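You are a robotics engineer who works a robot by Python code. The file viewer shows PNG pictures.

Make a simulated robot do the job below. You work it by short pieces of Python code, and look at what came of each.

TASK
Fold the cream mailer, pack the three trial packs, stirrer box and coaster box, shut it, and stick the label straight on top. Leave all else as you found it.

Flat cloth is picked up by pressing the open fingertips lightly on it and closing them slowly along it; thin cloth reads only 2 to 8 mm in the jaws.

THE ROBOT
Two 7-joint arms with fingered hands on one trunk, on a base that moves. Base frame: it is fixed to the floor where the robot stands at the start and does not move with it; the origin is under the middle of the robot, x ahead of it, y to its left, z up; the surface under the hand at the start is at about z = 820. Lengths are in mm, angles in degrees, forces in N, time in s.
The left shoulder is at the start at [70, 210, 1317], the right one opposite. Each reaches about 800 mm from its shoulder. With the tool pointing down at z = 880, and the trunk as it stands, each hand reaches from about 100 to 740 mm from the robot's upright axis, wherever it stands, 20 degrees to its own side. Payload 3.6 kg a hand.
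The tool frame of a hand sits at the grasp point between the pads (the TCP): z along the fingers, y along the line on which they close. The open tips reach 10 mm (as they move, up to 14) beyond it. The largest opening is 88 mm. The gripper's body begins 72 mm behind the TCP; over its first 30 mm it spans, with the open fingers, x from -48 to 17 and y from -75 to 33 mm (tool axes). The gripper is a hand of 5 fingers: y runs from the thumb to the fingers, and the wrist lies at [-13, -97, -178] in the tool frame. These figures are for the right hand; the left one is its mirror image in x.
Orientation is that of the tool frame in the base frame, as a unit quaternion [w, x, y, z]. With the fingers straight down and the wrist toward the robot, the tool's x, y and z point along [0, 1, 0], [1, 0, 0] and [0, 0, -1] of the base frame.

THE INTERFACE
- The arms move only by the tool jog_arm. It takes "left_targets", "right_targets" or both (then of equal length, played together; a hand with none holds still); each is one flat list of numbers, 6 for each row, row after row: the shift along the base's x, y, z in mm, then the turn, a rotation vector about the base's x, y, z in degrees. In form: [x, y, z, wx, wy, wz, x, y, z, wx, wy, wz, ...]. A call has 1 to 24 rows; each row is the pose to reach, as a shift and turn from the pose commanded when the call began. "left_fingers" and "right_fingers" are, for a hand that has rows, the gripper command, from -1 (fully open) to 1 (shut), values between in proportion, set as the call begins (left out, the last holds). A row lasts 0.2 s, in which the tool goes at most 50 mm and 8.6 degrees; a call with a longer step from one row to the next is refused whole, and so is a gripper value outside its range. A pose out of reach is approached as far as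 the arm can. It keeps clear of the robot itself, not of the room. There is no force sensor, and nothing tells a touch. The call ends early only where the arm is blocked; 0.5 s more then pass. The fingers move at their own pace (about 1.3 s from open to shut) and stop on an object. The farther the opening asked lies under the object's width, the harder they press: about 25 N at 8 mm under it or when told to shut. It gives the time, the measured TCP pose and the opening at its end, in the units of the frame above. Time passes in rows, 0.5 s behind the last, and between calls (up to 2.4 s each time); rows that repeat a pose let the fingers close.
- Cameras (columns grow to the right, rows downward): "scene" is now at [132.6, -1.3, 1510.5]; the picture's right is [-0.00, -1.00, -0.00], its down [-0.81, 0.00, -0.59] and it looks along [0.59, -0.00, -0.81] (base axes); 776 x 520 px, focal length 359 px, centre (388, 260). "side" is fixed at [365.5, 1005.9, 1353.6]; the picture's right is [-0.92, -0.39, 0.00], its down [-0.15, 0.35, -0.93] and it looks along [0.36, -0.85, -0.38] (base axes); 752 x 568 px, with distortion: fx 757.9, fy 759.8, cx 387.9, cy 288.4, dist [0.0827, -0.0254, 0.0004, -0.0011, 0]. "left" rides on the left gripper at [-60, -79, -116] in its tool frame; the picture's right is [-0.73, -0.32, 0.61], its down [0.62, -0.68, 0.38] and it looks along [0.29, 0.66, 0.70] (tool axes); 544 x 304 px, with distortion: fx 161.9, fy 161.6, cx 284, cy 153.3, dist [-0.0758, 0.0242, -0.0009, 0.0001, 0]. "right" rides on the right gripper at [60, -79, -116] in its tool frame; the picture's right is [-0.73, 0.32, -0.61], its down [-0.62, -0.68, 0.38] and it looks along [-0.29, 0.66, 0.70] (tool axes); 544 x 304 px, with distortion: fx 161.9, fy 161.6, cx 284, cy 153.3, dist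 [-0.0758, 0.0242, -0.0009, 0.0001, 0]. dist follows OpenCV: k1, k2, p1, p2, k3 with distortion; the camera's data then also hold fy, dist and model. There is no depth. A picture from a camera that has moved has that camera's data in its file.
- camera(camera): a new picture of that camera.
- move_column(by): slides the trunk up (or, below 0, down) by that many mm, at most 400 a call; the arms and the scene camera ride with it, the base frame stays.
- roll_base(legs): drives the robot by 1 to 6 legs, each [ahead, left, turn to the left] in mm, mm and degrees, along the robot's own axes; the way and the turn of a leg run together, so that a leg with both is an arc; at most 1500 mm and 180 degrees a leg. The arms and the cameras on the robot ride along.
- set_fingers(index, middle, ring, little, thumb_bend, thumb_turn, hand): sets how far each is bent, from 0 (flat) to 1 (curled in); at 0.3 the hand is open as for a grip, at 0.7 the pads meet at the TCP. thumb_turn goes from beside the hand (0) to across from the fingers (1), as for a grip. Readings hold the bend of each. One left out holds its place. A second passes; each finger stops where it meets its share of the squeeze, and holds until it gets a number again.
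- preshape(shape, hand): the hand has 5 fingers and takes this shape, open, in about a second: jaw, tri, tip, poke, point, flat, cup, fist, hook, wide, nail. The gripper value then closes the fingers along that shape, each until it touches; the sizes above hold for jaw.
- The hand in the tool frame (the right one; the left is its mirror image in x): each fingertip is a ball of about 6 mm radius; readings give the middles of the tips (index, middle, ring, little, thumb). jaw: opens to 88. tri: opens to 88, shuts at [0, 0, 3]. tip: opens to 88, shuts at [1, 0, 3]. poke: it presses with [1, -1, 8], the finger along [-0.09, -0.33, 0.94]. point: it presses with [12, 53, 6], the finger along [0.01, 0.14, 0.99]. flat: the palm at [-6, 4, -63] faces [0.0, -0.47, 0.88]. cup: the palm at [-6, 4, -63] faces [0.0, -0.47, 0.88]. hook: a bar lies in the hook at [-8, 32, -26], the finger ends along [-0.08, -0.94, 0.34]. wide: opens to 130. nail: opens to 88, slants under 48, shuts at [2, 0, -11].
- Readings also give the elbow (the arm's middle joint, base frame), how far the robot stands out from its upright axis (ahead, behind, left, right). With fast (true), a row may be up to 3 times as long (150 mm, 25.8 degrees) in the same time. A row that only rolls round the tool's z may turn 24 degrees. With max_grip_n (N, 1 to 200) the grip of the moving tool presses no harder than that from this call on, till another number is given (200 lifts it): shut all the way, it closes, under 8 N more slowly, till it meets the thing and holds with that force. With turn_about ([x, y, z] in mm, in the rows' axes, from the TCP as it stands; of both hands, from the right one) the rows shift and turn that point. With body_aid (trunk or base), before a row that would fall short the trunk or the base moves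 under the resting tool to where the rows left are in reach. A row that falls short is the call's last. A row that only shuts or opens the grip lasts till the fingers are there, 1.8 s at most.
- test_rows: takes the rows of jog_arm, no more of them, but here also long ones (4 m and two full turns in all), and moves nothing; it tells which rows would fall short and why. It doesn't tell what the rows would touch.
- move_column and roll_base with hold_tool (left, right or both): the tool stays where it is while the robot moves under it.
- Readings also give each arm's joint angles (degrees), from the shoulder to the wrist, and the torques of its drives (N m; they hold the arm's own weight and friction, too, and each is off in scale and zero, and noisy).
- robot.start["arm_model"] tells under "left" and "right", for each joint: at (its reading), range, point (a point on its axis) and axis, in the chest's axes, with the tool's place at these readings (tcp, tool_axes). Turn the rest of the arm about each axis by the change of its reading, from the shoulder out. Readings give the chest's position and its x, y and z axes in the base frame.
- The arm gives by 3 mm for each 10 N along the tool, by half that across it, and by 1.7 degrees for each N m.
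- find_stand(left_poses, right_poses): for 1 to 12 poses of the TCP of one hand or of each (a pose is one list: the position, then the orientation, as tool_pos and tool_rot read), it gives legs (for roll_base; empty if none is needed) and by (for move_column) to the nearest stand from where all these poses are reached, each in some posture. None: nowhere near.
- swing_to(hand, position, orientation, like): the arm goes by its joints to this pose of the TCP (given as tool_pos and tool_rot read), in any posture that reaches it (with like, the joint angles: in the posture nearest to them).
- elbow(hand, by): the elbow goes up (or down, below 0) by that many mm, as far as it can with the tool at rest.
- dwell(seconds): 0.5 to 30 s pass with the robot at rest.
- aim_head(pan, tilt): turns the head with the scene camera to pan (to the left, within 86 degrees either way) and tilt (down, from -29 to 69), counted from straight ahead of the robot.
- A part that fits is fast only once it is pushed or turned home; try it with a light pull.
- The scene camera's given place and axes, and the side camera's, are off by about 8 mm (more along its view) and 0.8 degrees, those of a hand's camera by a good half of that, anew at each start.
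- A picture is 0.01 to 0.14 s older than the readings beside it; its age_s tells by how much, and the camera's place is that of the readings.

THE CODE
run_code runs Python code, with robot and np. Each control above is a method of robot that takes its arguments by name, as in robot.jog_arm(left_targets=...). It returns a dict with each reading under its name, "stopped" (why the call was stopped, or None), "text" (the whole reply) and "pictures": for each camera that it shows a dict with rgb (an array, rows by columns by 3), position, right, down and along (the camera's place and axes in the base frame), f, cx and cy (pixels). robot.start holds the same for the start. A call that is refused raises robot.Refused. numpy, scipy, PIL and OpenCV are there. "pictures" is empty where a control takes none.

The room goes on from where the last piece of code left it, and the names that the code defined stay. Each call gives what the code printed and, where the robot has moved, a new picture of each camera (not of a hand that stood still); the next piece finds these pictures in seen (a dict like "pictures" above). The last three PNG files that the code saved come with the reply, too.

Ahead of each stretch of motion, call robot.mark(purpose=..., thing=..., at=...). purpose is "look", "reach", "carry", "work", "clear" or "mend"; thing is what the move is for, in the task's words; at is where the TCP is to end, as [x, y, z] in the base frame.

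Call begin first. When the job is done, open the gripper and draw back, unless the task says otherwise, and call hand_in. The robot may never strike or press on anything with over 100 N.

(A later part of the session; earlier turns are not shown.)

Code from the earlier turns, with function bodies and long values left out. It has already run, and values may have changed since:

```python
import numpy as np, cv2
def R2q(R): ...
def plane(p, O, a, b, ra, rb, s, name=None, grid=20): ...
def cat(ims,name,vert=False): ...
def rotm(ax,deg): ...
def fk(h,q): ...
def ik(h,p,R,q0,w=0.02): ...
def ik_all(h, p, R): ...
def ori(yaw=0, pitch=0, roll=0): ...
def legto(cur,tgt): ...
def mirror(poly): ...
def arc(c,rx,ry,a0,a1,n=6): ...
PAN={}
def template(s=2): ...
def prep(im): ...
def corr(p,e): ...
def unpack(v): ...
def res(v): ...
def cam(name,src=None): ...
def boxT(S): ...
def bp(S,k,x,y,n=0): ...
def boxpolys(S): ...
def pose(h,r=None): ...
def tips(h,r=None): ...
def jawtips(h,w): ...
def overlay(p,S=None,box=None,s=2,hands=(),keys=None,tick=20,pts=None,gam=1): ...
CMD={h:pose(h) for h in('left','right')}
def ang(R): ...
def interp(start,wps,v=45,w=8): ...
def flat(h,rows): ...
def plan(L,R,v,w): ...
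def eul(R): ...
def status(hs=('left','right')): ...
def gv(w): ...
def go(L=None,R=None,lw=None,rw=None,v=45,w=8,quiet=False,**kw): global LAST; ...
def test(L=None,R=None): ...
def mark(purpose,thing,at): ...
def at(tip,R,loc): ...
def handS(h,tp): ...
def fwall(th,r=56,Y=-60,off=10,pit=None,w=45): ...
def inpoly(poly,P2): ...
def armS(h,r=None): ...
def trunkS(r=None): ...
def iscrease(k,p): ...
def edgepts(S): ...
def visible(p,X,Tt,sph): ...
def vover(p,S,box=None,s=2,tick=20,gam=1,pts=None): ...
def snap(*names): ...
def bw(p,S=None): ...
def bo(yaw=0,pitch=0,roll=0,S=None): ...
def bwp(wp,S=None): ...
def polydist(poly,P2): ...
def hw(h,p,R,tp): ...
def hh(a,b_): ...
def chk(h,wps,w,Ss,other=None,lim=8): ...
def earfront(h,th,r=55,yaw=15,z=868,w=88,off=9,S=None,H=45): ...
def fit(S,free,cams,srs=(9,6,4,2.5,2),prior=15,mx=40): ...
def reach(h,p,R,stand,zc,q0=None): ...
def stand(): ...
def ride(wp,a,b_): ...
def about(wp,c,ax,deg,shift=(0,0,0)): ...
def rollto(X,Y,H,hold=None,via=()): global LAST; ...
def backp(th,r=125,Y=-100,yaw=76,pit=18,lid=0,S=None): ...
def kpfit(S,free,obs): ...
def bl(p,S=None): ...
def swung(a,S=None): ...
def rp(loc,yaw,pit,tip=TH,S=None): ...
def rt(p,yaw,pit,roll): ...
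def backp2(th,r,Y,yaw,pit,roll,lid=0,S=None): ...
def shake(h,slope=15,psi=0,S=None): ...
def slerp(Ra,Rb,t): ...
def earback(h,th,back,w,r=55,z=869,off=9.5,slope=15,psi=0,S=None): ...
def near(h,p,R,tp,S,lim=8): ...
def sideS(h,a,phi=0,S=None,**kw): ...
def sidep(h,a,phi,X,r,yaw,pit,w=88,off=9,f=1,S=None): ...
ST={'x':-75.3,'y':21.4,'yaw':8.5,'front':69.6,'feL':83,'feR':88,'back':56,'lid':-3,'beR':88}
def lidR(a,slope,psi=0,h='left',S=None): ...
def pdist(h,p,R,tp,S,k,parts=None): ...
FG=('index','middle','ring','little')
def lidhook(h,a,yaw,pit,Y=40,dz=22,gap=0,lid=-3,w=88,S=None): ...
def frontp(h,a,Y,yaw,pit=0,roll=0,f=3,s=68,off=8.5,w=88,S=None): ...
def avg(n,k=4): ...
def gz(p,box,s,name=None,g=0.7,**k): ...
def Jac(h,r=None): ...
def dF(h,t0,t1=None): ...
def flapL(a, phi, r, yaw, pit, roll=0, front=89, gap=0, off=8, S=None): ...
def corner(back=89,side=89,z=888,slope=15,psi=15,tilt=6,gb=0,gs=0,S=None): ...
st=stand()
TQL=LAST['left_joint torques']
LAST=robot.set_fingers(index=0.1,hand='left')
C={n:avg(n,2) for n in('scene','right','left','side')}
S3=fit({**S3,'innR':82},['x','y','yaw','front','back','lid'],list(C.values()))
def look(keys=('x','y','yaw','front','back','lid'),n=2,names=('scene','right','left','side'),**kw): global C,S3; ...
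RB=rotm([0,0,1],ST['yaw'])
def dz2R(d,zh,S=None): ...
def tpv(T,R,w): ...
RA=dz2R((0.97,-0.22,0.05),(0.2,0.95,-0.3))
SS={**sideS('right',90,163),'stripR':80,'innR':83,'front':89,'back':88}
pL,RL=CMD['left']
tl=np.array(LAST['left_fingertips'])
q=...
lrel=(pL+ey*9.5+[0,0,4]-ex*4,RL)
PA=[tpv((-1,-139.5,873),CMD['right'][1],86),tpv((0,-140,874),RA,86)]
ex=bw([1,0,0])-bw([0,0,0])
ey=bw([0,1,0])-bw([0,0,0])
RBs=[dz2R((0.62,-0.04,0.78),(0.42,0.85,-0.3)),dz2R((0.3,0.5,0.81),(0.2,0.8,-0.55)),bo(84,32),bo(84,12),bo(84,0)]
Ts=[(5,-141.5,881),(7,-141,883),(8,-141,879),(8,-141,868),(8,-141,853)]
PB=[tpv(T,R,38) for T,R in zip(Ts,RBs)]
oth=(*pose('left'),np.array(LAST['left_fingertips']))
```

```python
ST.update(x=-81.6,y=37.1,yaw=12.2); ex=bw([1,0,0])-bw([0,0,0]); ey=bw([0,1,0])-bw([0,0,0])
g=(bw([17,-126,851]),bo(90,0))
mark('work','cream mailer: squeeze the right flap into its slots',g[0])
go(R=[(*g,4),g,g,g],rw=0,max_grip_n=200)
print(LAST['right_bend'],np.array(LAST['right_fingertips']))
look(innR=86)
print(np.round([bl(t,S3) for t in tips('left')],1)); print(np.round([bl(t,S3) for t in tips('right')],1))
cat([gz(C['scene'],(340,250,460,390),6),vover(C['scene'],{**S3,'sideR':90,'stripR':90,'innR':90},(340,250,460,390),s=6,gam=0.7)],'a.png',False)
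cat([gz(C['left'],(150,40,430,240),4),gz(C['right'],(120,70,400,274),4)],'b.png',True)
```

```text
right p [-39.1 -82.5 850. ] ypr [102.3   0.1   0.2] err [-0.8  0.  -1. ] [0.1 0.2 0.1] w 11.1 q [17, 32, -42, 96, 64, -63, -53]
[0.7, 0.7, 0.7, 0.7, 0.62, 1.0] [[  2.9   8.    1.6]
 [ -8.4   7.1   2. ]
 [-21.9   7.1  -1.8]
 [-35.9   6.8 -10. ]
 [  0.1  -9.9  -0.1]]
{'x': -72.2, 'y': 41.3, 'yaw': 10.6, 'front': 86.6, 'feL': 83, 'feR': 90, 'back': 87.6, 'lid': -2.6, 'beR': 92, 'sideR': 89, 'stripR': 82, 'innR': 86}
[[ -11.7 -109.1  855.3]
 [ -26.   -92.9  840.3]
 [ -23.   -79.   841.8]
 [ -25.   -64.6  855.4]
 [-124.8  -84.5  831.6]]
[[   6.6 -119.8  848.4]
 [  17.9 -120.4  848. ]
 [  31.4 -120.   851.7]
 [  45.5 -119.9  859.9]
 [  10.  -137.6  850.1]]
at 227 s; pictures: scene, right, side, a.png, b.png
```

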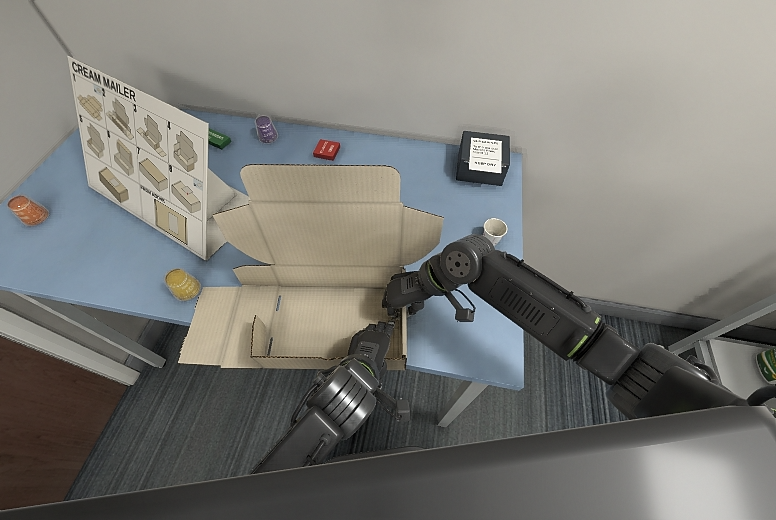

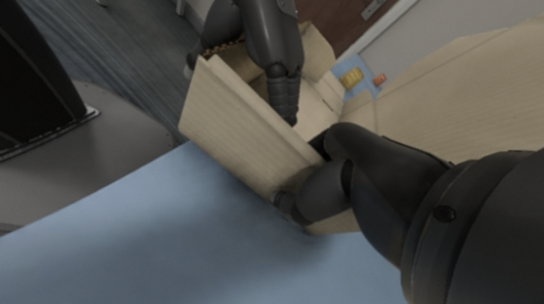

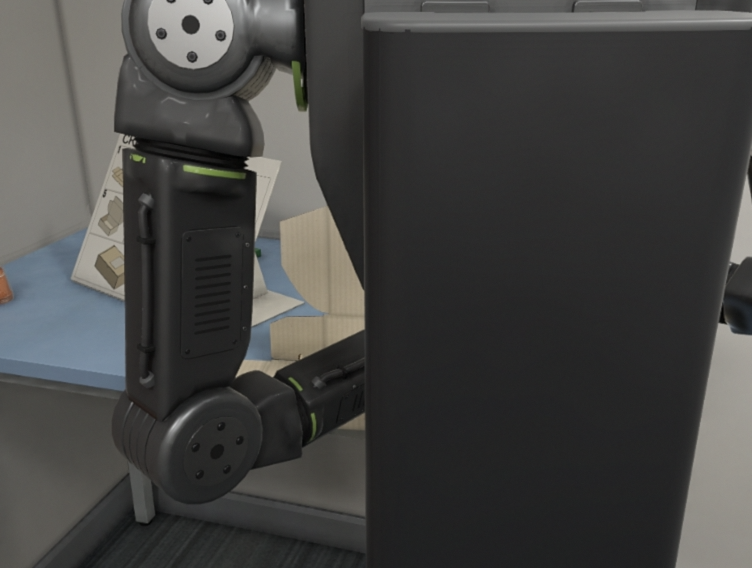

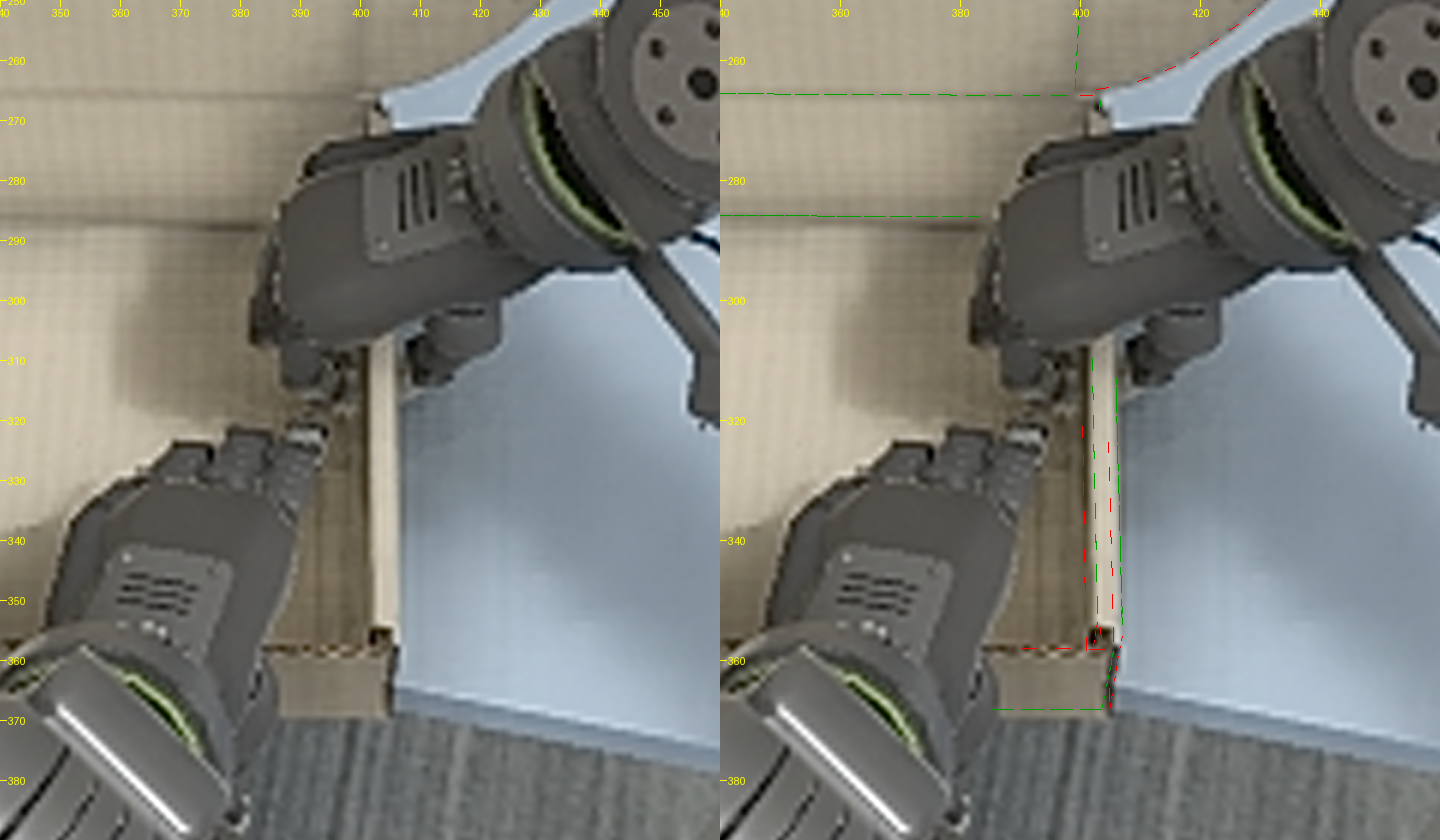

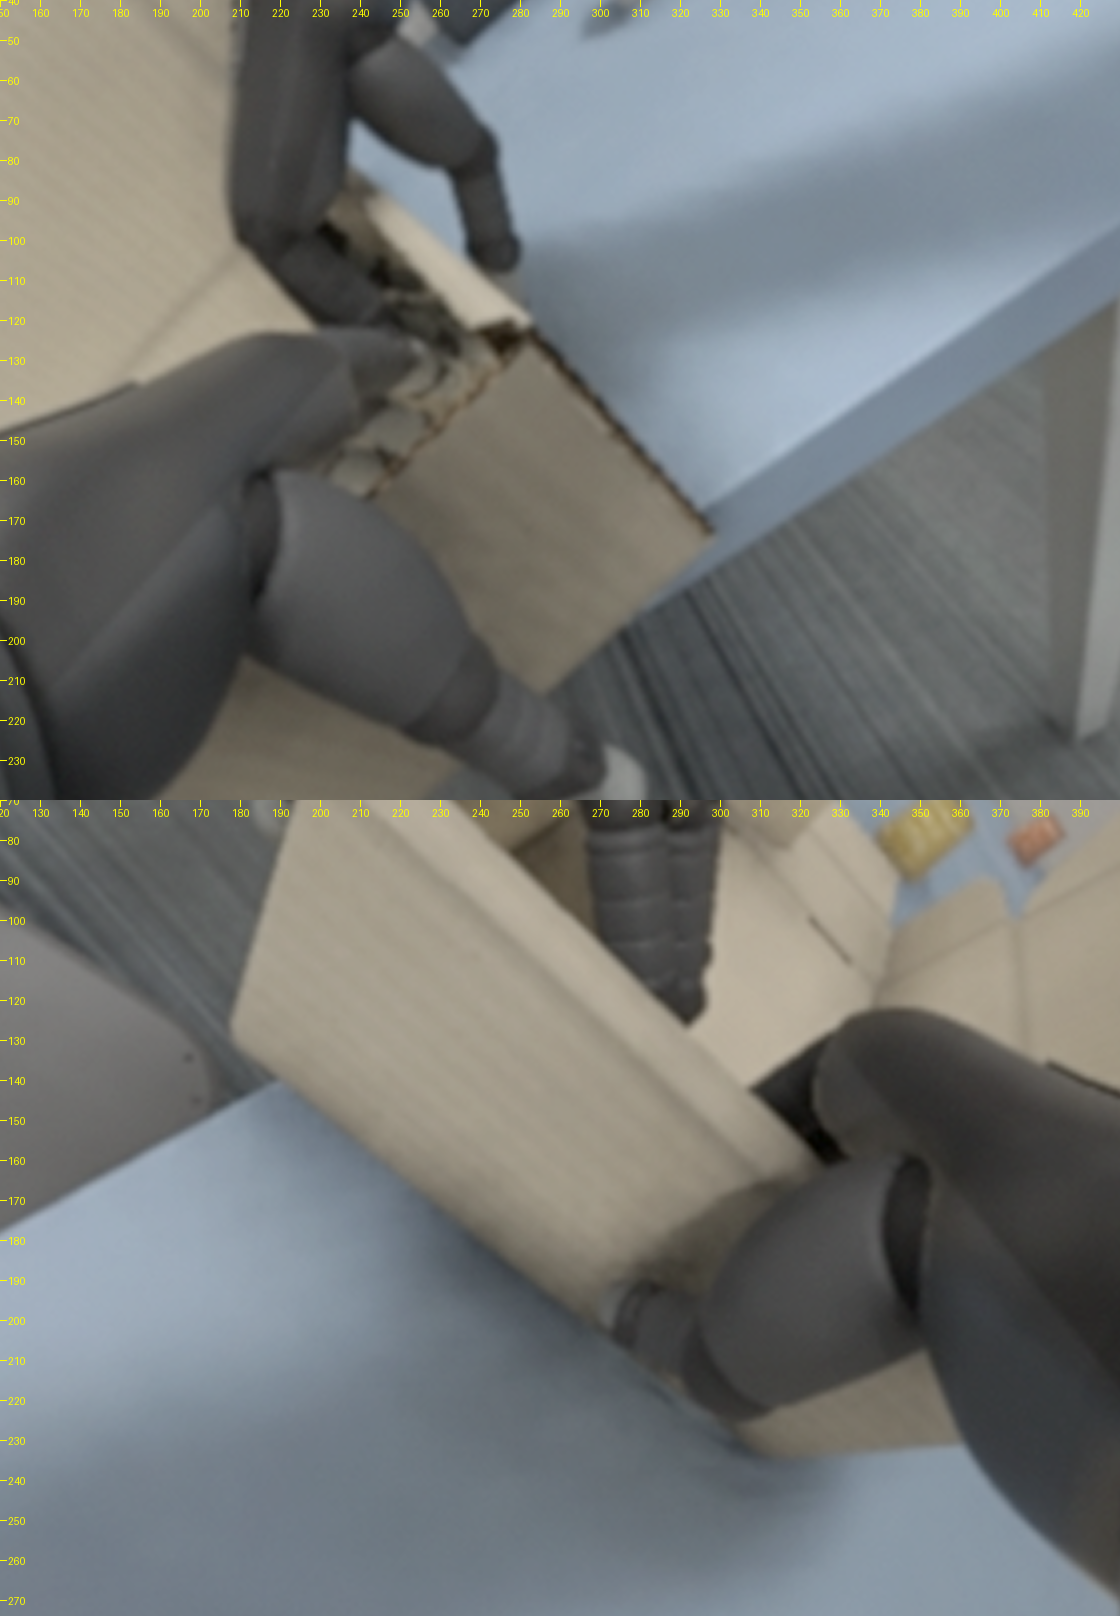

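```python
ST.update(x=-72.2,y=41.3,yaw=10.6,front=87,back=87.5,lid=-2.6,sideR=90,stripR=90,innR=90,feR=90,beR=90); S3=dict(ST)
ex=bw([1,0,0])-bw([0,0,0]); ey=bw([0,1,0])-bw([0,0,0])
print(PAN['wingL'],PAN['tuck'],PAN['lid'],PAN['front'],PAN['sideL'])
def earL(th,r,yaw,pit,z=862,gap=0,w=0,roll=0,S=None):
    S=S or ST; Q={**S,'beL':th}; R=bo(yaw,pit,roll,S=S); tp=jawtips('left',w)
    Rk=boxT(Q)['beL'][0]; n=Rk[:,2]; c=bp(Q,'beL',87+z-821.5,130+r,0); mid=tp[[0,1,2]].mean(0)
    for d in np.arange(60,-10,-0.5):
        p=at(c-n*d,R,mid)
        if pdist('left',p,R,tp,Q,'beL')<=gap: return p,R
EK_=[(0,68,-85,30),(25,64,-80,25),(50,58,-70,18),(75,54,-60,12),(100,54,-50,8),(125,56,-40,6),(145,58,-30,6),(158,58,-25,6)]
EW=[earL(*e) for e in EK_]
chk('left',EW,0,[{**ST,'beL':e[0]} for e in EK_],lim=10)
print([np.round(bl(p)).tolist() for p,R in EW])
SW=[sidep('left',90,0,-15,130,90,20),sidep('left',90,50,-15,125,90,2),(bw([10,128,851]),bo(-90,0))]
for bx,by,hd in[(-400,-88,7.5),(-380,0,0),(-350,0,0),(-380,50,-4),(-350,50,-4),(-400,88,-7.5)]:
    s=(*bw([bx,by,0])[:2],ST['yaw']+hd)
    print((bx,by,hd),'R',reach('right',*CMD['right'],s,1316),'L',[round(reach('left',*w_,s,1316)[0]) for w_ in[EW[0],EW[3],EW[-1]]+SW])
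```

```text
[(167, 121.5), (325, 121.5), (302, 190), (238, 190), (205, 173), (183, 156), (171, 139)] [(333, -117), (np.float64(385.0), np.float64(-117.0)), (np.float64(391.180339887499), np.float64(-115.97218684219823)), (np.float64(396.7557050458495), np.float64(-112.9893568818739)), (np.float64(401.180339887499), np.float64(-108.34349029814193)), (np.float64(404.0211303259031), np.float64(-102.4893568818739)), (np.float64(405.0), np.float64(-96.0)), (np.float64(405.0), np.float64(96.0)), (np.float64(404.0211303259031), np.float64(102.4893568818739)), (np.float64(401.180339887499), np.float64(108.34349029814193)), (np.float64(396.7557050458495), np.float64(112.9893568818739)), (np.float64(391.180339887499), np.float64(115.97218684219823)), (np.float64(385.0), np.float64(117.0)), (333, 117)] [(165, -121.5), (333, -121.5), (333, 121.5), (165, 121.5)] [(-87, -130), (-87, 130), (-165, 130), (-165, 15), (-156, 9), (-154, 0), (-156, -9), (-165, -15), (-165, -130)] [(-87, 132.5), (87, 132.5), (87, 210), (-87, 210)]
0 [ -7 260 860] ['beL:index--0'] | hands index/ring 279
1 [-34 256 861] ['beL:index--0'] | hands index/ring 271
2 [-56 241 863] ['beL:index--0'] | hands index/ring 253
3 [-71 220 865] ['beL:index--0'] | hands index/ring 231
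4 [-81 193 866] ['beL:index--0'] | hands index/middle 205
5 [-79 161 866] ['feL:thumb+4', 'beL:index--0'] | hands index/ring 174
6 [-66 137 866] ['beL:middle--0'] | hands index/ring 152
7 [-54 127 865] ['beL:middle--0'] | hands index/ring 142
[[105.0, 203.0, 860.0], [77.0, 204.0, 861.0], [53.0, 193.0, 863.0], [34.0, 175.0, 865.0], [19.0, 151.0, 866.0], [16.0, 119.0, 866.0], [24.0, 93.0, 866.0], [33.0, 81.0, 865.0]]
(-400, -88, 7.5) R (np.float64(38.124218333933264), [39, 43, -75, 96, 76, -43, -44]) L [-20, 50, 38, 23, 31, 34]
(-380, 0, 0) R (np.float64(35.6947701821916), [39, 47, -76, 96, 86, -45, -59]) L [17, 43, 29, 37, 27, 36]
(-350, 0, 0) R (np.float64(37.12779699130432), [36, 50, -75, 102, 81, -44, -55]) L [22, 37, 27, 33, 22, 38]
(-380, 50, -4) R (np.float64(32.80362416651092), [42, 48, -77, 92, 94, -48, -69]) L [26, 38, 23, 33, 24, 38]
(-350, 50, -4) R (np.float64(34.57353178401583), [38, 51, -76, 98, 90, -46, -66]) L [30, 33, 23, 27, 18, 38]
(-400, 88, -7.5) R (np.float64(32.95918751685171), [53, 45, -89, 82, -72, 48, 99]) L [29, 39, 21, 33, 26, 39]
at 227 s; pictures: none, as the robot has not moved
```

```python
pL,RL=CMD['left']; pR,RR_=CMD['right']
SN={**ST,'x':-68,'y':-58,'yaw':13}
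gR=(bw(bl(pR),SN)+[0,0,-1],rotm([0,0,1],SN['yaw']-ST['yaw'])@RR_)
L1=[(pL+ey*8-ex*3+[0,0,25],RL),(pL+ey*20-ex*3+[0,0,95],bo(-15,8))]
e0=earL(0,68,-85,30,gap=10,S=SN)
L2=[(bw([-10,150,965],SN),bo(-50,18,S=SN)),(e0[0]+bw([-25,50,45],SN)-bw([0,0,0],SN),bo(-80,28,S=SN))]
chk('left',interp(CMD['left'],L1),88,ST,lim=10); chk('left',interp(L1[-1],L2),20,SN,other=(*gR,jawtips('right',8)),lim=25)
for wp in L2+[e0]: print(reach('left',*wp,st,1316))
print(reach('right',*gR,st,1316))
mark('clear','cream mailer: left hand out',L1[-1][0]); go(L=L1,quiet=True)
mark('carry','cream mailer: slide it to the right',gR[0]); go(L=L2,R=[(*gR,17)],lw=0)
S3=dict(SN); look(names=('scene','left','right'))
vover(C['scene'],S3,(220,150,520,420),s=4,gam=0.8).save('a.png')
cat([vover(C['left'],S3,s=2,gam=0.7),vover(C['right'],S3,s=2,gam=0.7)],'b.png',True)
```

```text
0 [-135  -56  864] [] | hands middle/index 18
1 [-136  -50  899] [] | hands index/palm 18
2 [-137  -44  934] [] | hands index/palm 24
0 [-132  -18  941] [] | hands index/index 138
1 [-127    8  947] [] | hands index/index 159
2 [-122   34  953] [] | hands index/middle 181
3 [-117   60  959] [] | hands index/middle 204
4 [-111   86  965] [] | hands index/middle 227
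5 [-93 117 950] [] | hands index/middle 247
6 [-74 148 935] ['wingL:little+15'] | hands index/ring 269
7 [-55 178 919] ['wingL:middle+19'] | hands index/ring 293
8 [-37 209 904] [] | hands index/ring 320
(np.float64(17.36487686411634), [18, 58, -55, 127, 40, -30, 8])
(np.float64(23.88662895579248), [51, 47, -83, 64, -27, 57, 68])
(np.float64(13.697254437439355), [52, 28, -88, 38, -21, 67, 58])
(np.float64(37.01761100373422), [32, 56, -69, 98, 90, -44, -63])
left p [-38.3 207.9 905. ] ypr [-66.9  28.3   0.1] err [-1.7 -1.4  0.9] [-0.3 -0.2  0.1] w 17.5 q [32, 40, -45, 64, 123, -67, -100]
right p [ -29.  -180.2  848.3] ypr [104.7  -0.1   0.1] err [ 0.  -0.  -1.7] [-0.1  0.1  0.1] w 6.7 q [11, 45, -36, 98, 76, -62, -66]
{'x': -60.7, 'y': -55.5, 'yaw': 8.0, 'front': 88.1, 'feL': 83, 'feR': 90, 'back': 86.5, 'lid': -1.7, 'beR': 90, 'sideR': 90, 'stripR': 90, 'innR': 90}
at 231 s; pictures: scene, right, left, side, a.png, b.png
```

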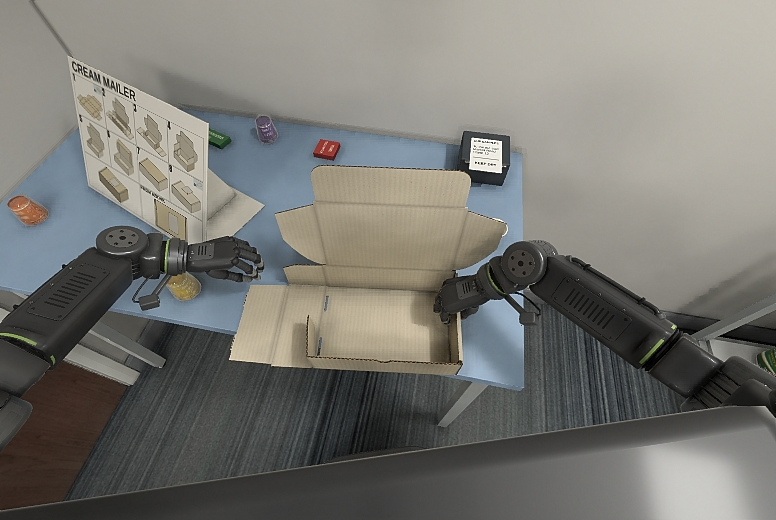

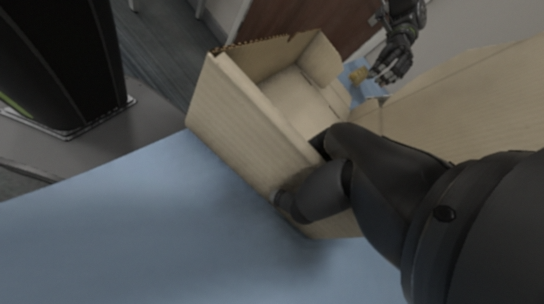

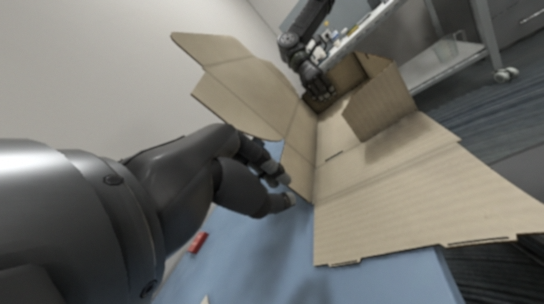

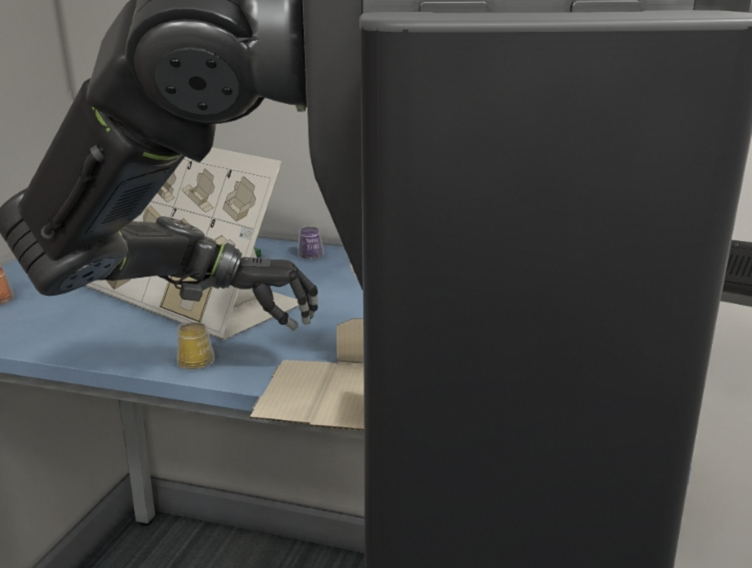

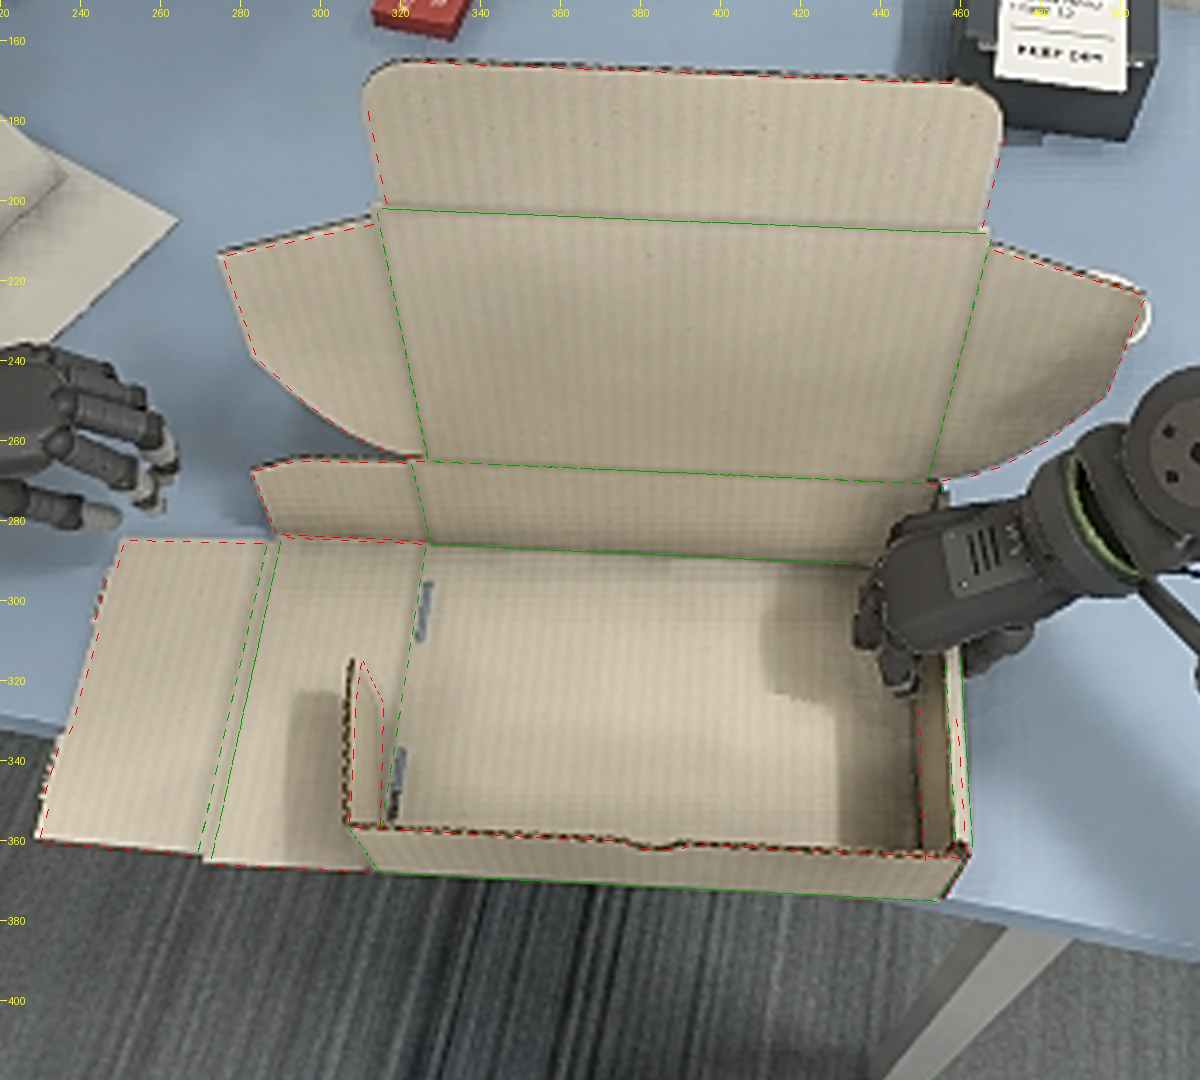

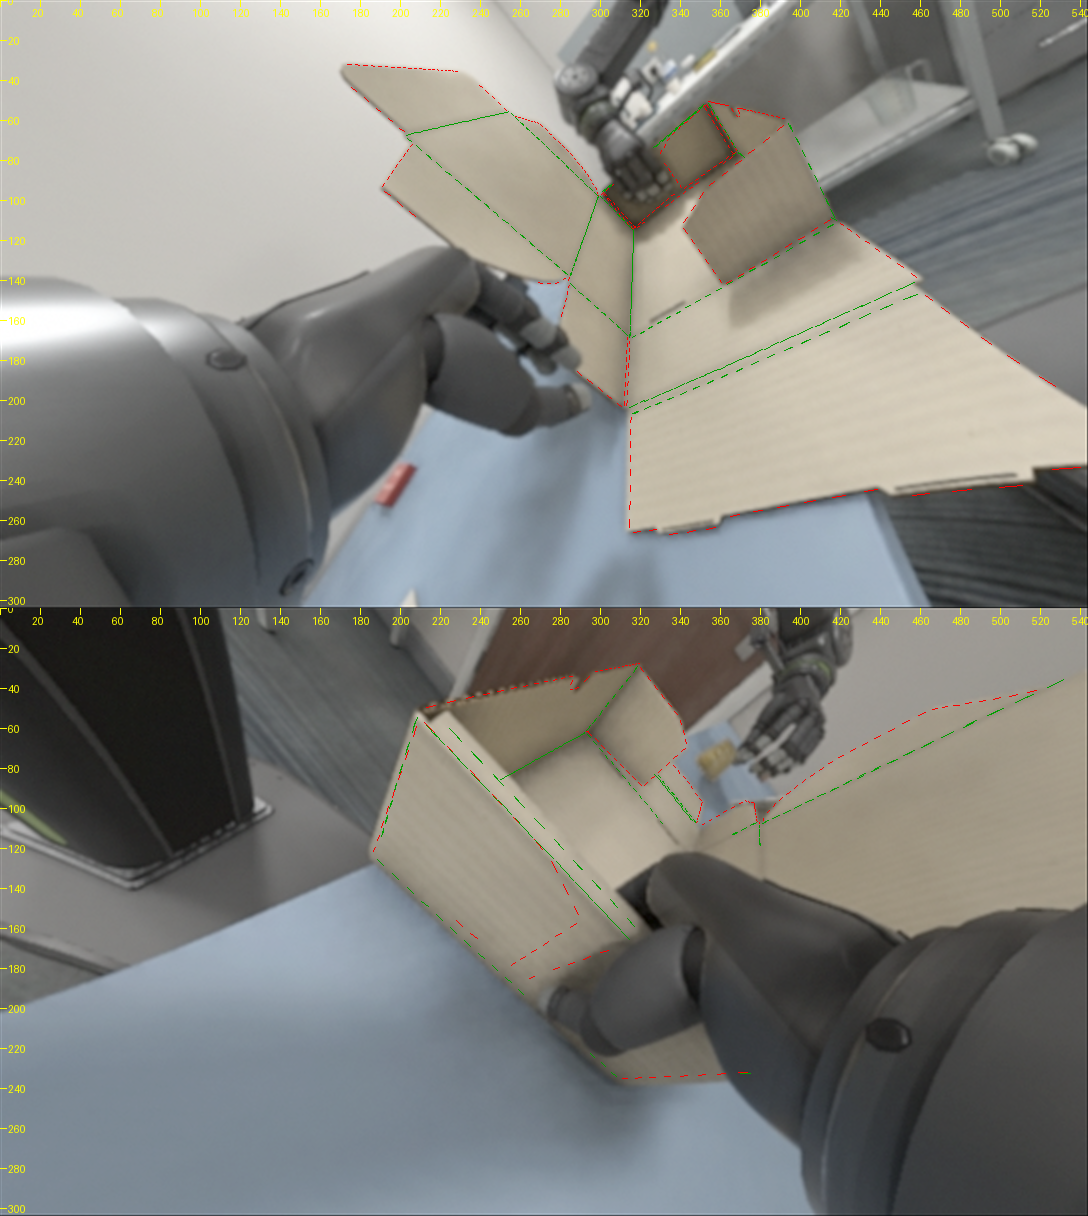

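```python
ST.update(x=-60.7,y=-55.5,yaw=8,back=87); ex=bw([1,0,0])-bw([0,0,0]); ey=bw([0,1,0])-bw([0,0,0]); S3=dict(ST)
EK_=[(0,66,-72,28),(25,63,-68,24),(50,58,-62,18),(75,54,-56,12),(100,52,-50,8),(125,54,-42,6),(145,57,-32,6),(158,58,-26,6)]
EW=[earL(*e) for e in EK_]; e0=earL(0,66,-72,28,gap=9)
pre=[(e0[0]+ey*42+[0,0,12],e0[1]),e0]
chk('left',interp(CMD['left'],pre,v=20),5,ST,lim=12)
chk('left',EW,0,[{**ST,'beL':e[0]} for e in EK_],lim=12)
test(L=pre+EW)
q=LAST['left_joint angles']
for wp in pre+EW:
    m,q=reach('left',*wp,st,1316,q); print(round(m),q)
C2=snap('scene'); print(robot.camera(camera='left')['left_width'] if 'left_width' in robot.camera(camera='left') else '')
```

```text
0 [-23 207 896] [] | hands index/ring 323
1 [ -9 204 888] [] | hands index/ring 320
2 [  5 202 879] [] | hands index/ring 317
3 [ 19 199 871] [] | hands index/ring 316
4 [ 21 185 867] [] | hands index/ring 302
5 [ 23 171 863] [] | hands index/little 288
6 [ 25 158 859] ['beL:thumb-9'] | hands index/little 274
0 [ 15 156 860] ['beL:thumb--0'] | hands index/ring 273
1 [-13 154 861] ['beL:index--0'] | hands index/ring 267
2 [-35 141 863] ['beL:index--0'] | hands index/ring 251
3 [-51 122 865] ['beL:index--0'] | hands index/middle 230
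4 [-60  97 866] ['beL:index--0'] | hands index/middle 204
5 [-60  66 866] ['feL:thumb+4', 'beL:index--0'] | hands index/middle 175
6 [-49  41 866] ['beL:middle--0'] | hands index/ring 153
7 [-38  29 866] ['beL:middle--0'] | hands index/ring 142
every row is in reach
left fingertips at the last pose, as now bent (base frame): [[682.0, 112.0, 863.0], [694.0, 103.0, 864.0], [708.0, 103.0, 867.0], [721.0, 100.0, 877.0], [690.0, 127.0, 862.0]]
12 [41, 27, -49, 39, 123, -69, -107]
16 [38, 24, -47, 44, 119, -65, -105]
18 [36, 26, -47, 49, 119, -63, -103]
26 [28, 33, -44, 67, 111, -55, -91]
37 [23, 38, -46, 82, 97, -44, -72]
46 [25, 43, -56, 93, 80, -35, -45]
44 [27, 43, -62, 100, 57, -34, -17]
40 [28, 40, -66, 104, 36, -39, 9]
36 [28, 35, -69, 105, 19, -45, 30]
32 [29, 32, -70, 104, 12, -49, 39]
at 231 s; pictures: scene, side
```

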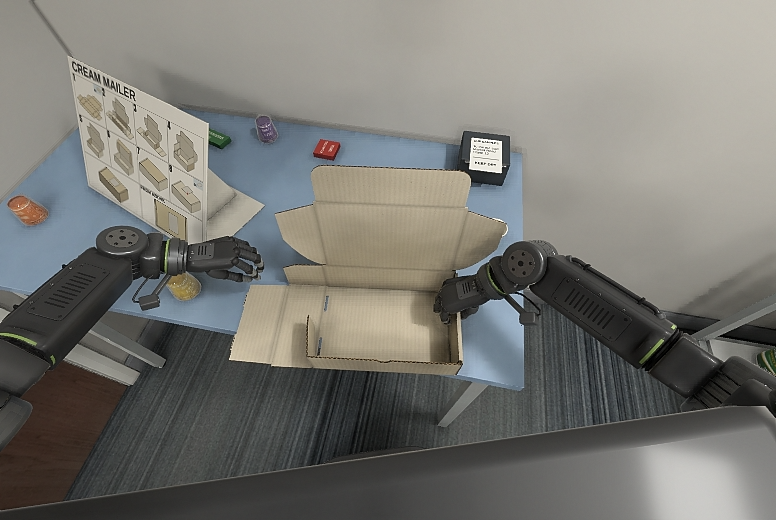

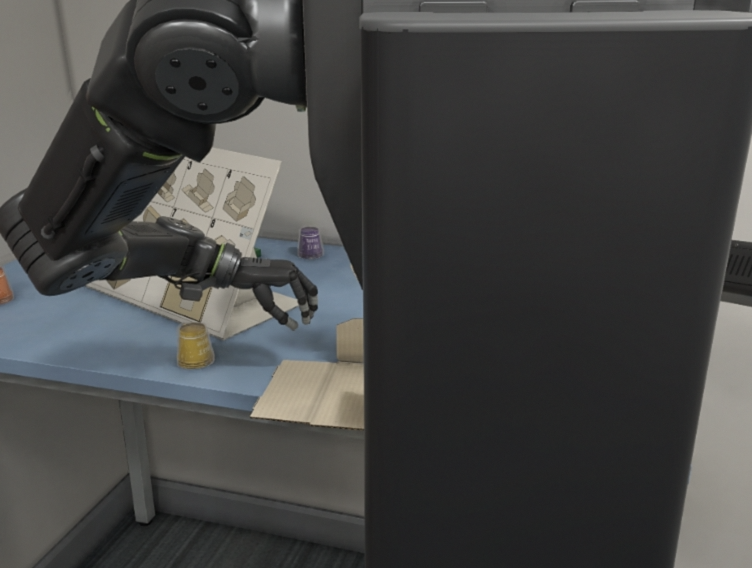

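```python
pR,RR_=CMD['right']
mark('work','cream mailer: fold the left back ear in',EW[4][0])
go(L=[(*pre[0],35),(*pre[1],25)]+[(*x,16) for x in EW[:5]],R=[(pR+[0,0,-5],RR_,3)])
look(('x','y','yaw','back','lid','beL'),names=('scene','left','right'),beL=100)
print(np.round([bl(t,S3) for t in tips('left')],1))
vover(C['scene'],S3,(220,150,520,420),s=4,gam=0.8).save('a.png')
cat([vover(C['left'],S3,s=2,gam=0.7),vover(C['right'],S3,s=2,gam=0.7)],'b.png',True)
```

```text
left p [-62.4  98.  866.5] ypr [-41.9   8.2  -0.5] err [-2.1  1.   0.4] [-0.5  0.2  0.1] w 0.3 q [30, 45, -66, 100, 58, -31, -16]
right p [ -28.9 -178.7  847.1] ypr [104.7  -0.1   0.1] err [0.1 1.5 2.1] [-0.1  0.1  0.1] w 7.5 q [11, 44, -37, 97, 76, -62, -67]
{'x': -63.5, 'y': -56.0, 'yaw': 10.0, 'front': 87, 'feL': 83, 'feR': 90, 'back': 88.4, 'lid': -4.7, 'beR': 90, 'sideR': 90, 'stripR': 90, 'innR': 90, 'beL': 94.9}
[[ 21.8 151.5 864.3]
 [ 37.7 151.5 864.2]
 [ 47.2 164.5 866.9]
 [ 57.4 172.  876. ]
 [ 31.2 149.6 868. ]]
at 234 s; pictures: scene, left, side, a.png, b.png
```

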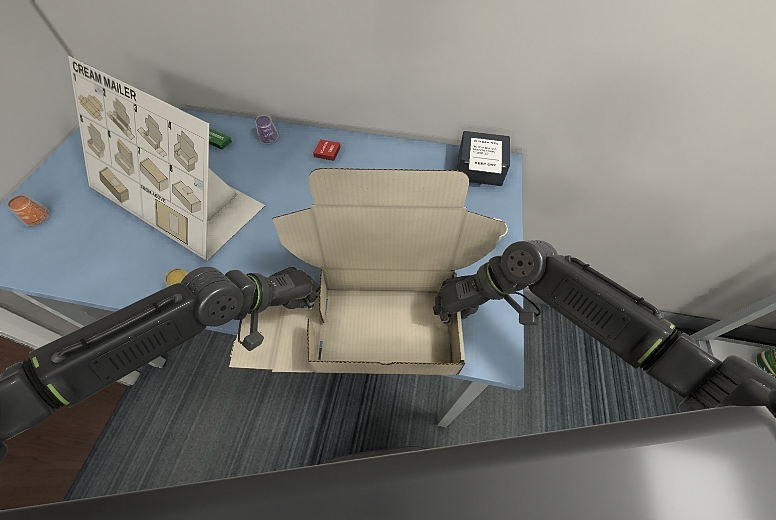

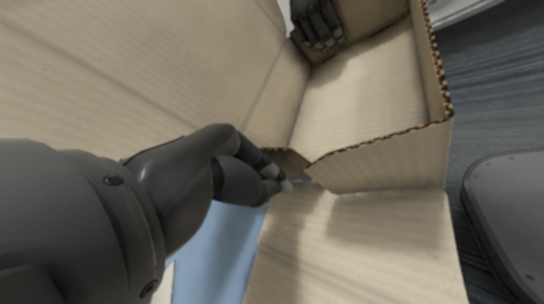

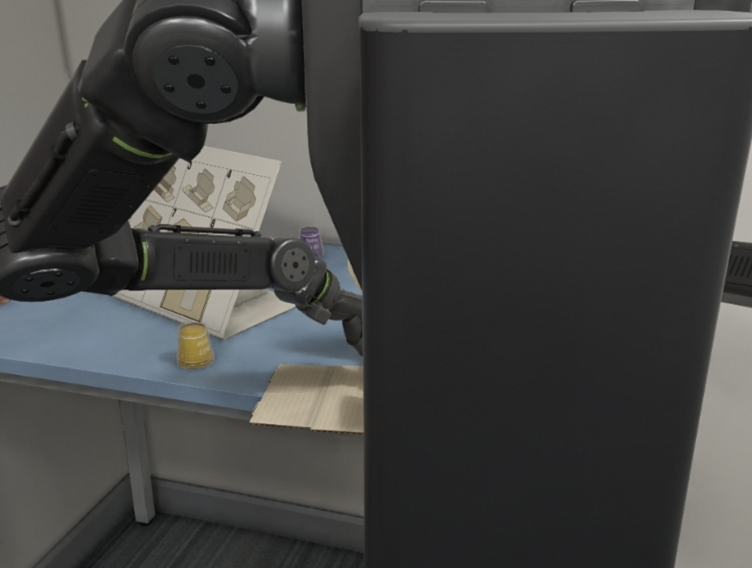

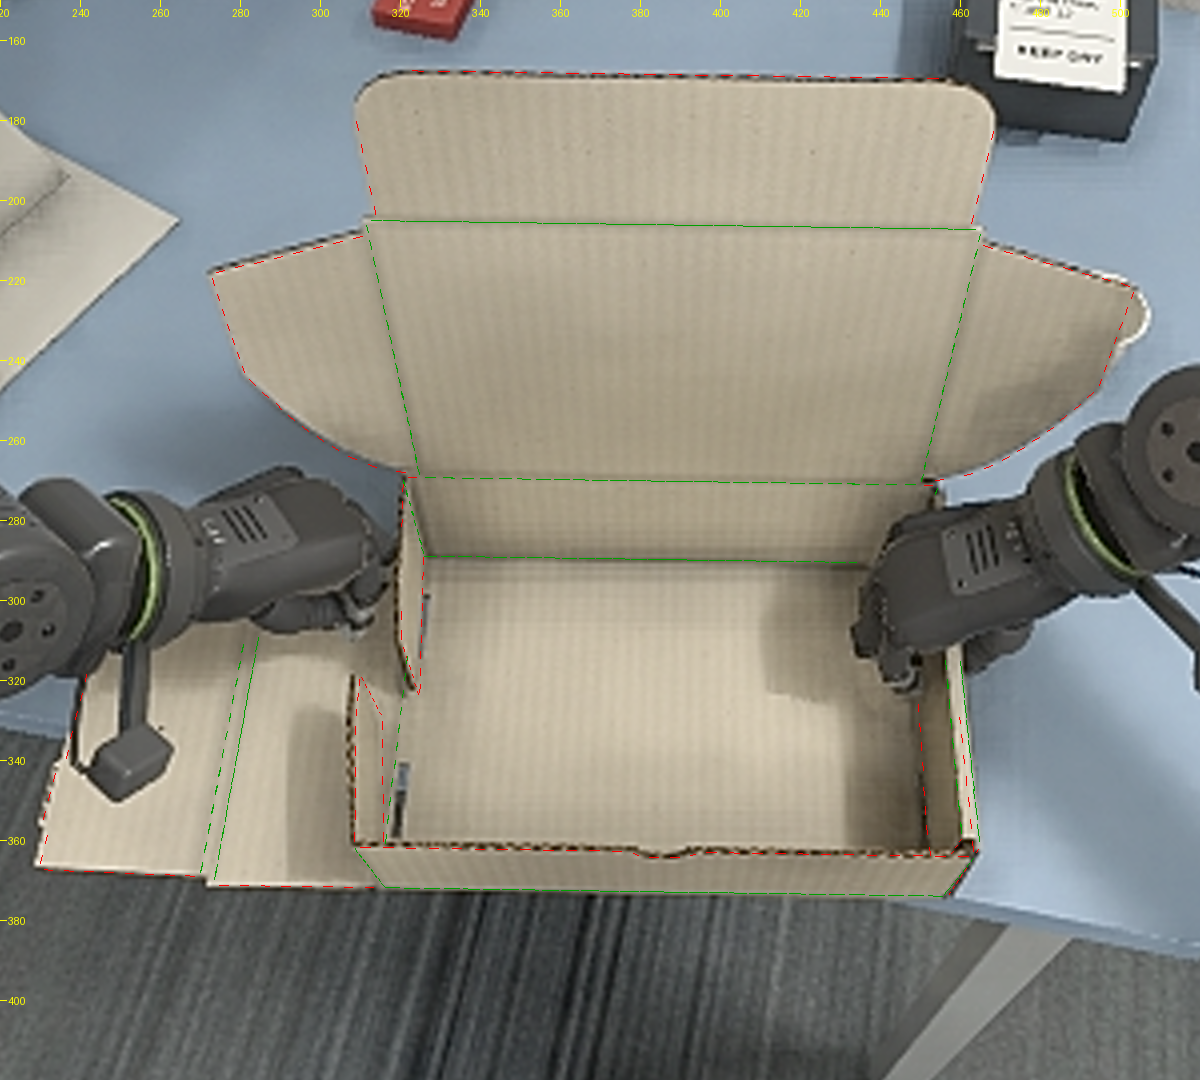

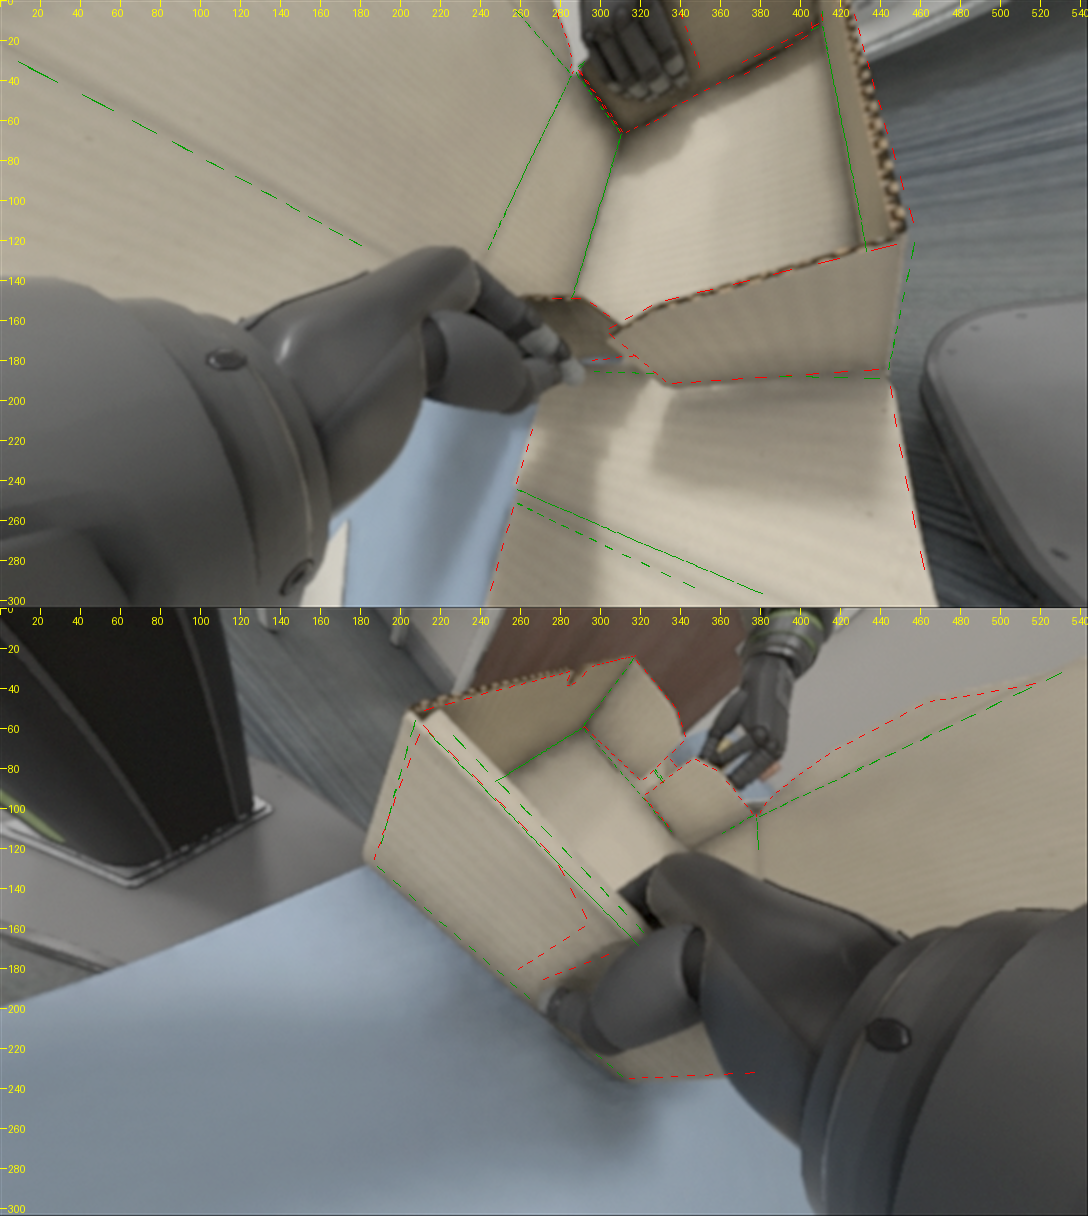

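```python
ST.update(x=-63,y=-56,yaw=9.6,back=88); ex=bw([1,0,0])-bw([0,0,0]); ey=bw([0,1,0])-bw([0,0,0])
EK_=[(122,48,-46,6),(142,54,-34,6),(156,57,-28,6),(165,58,-26,6)]
EW=[earL(*e) for e in EK_]
chk('left',EW,0,[{**ST,'beL':e[0],'feL':83} for e in EK_],lim=10)
def sidec(a,X,r,yaw,pit,w=88,phi=0,f=0,gap=0,S=None):
    # left hand against the outer face (or free edge) of the left flap, by contact
    S=S or ST; Q=sideS('left',a,phi,S); R=bo(-yaw,pit,S=S); tp=jawtips('left',w)
    for off in np.arange(40,0,-0.5):
        p=at(bp(Q,'innL',X,132.5+r,-off),R,tp[f])
        if pdist('left',p,R,tp,Q,'innL',FG)<=gap: return p,R
mark('work','cream mailer: over-bend the left back ear',EW[-1][0]); go(L=EW,v=16)
look(('x','y','yaw','back','lid','beL'),names=('scene','left','right'),beL=158)
vover(C['scene'],S3,(220,150,520,420),s=4,gam=0.8).save('a.png')
cat([vover(C['left'],S3,s=2,gam=0.7),vover(C['right'],S3,s=2,gam=0.7)],'b.png',True)
```

```text
0 [-63  74 865] ['feL:thumb+6', 'beL:index--0'] | hands index/middle 183
1 [-56  47 865] ['beL:middle--0'] | hands index/ring 159
2 [-46  32 865] ['beL:middle--0'] | hands index/ring 146
3 [-39  25 865] ['back:ring+9', 'lid:little+8', 'beL:ring--0'] | hands index/ring 139
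left p [-40.3  24.8 864.5] ypr [-16.3   5.9  -0.2] err [-1.6 -0.  -0.3] [-0.2  0.2  0.1] w 0.3 q [15, 25, -53, 103, 11, -52, 24]
{'x': -63.8, 'y': -57.7, 'yaw': 9.9, 'front': 87, 'feL': 83, 'feR': 90, 'back': 87.3, 'lid': -3.5, 'beR': 90, 'sideR': 90, 'stripR': 90, 'innR': 90, 'beL': 163.8}
at 236 s; pictures: scene, left, side, a.png, b.png
```

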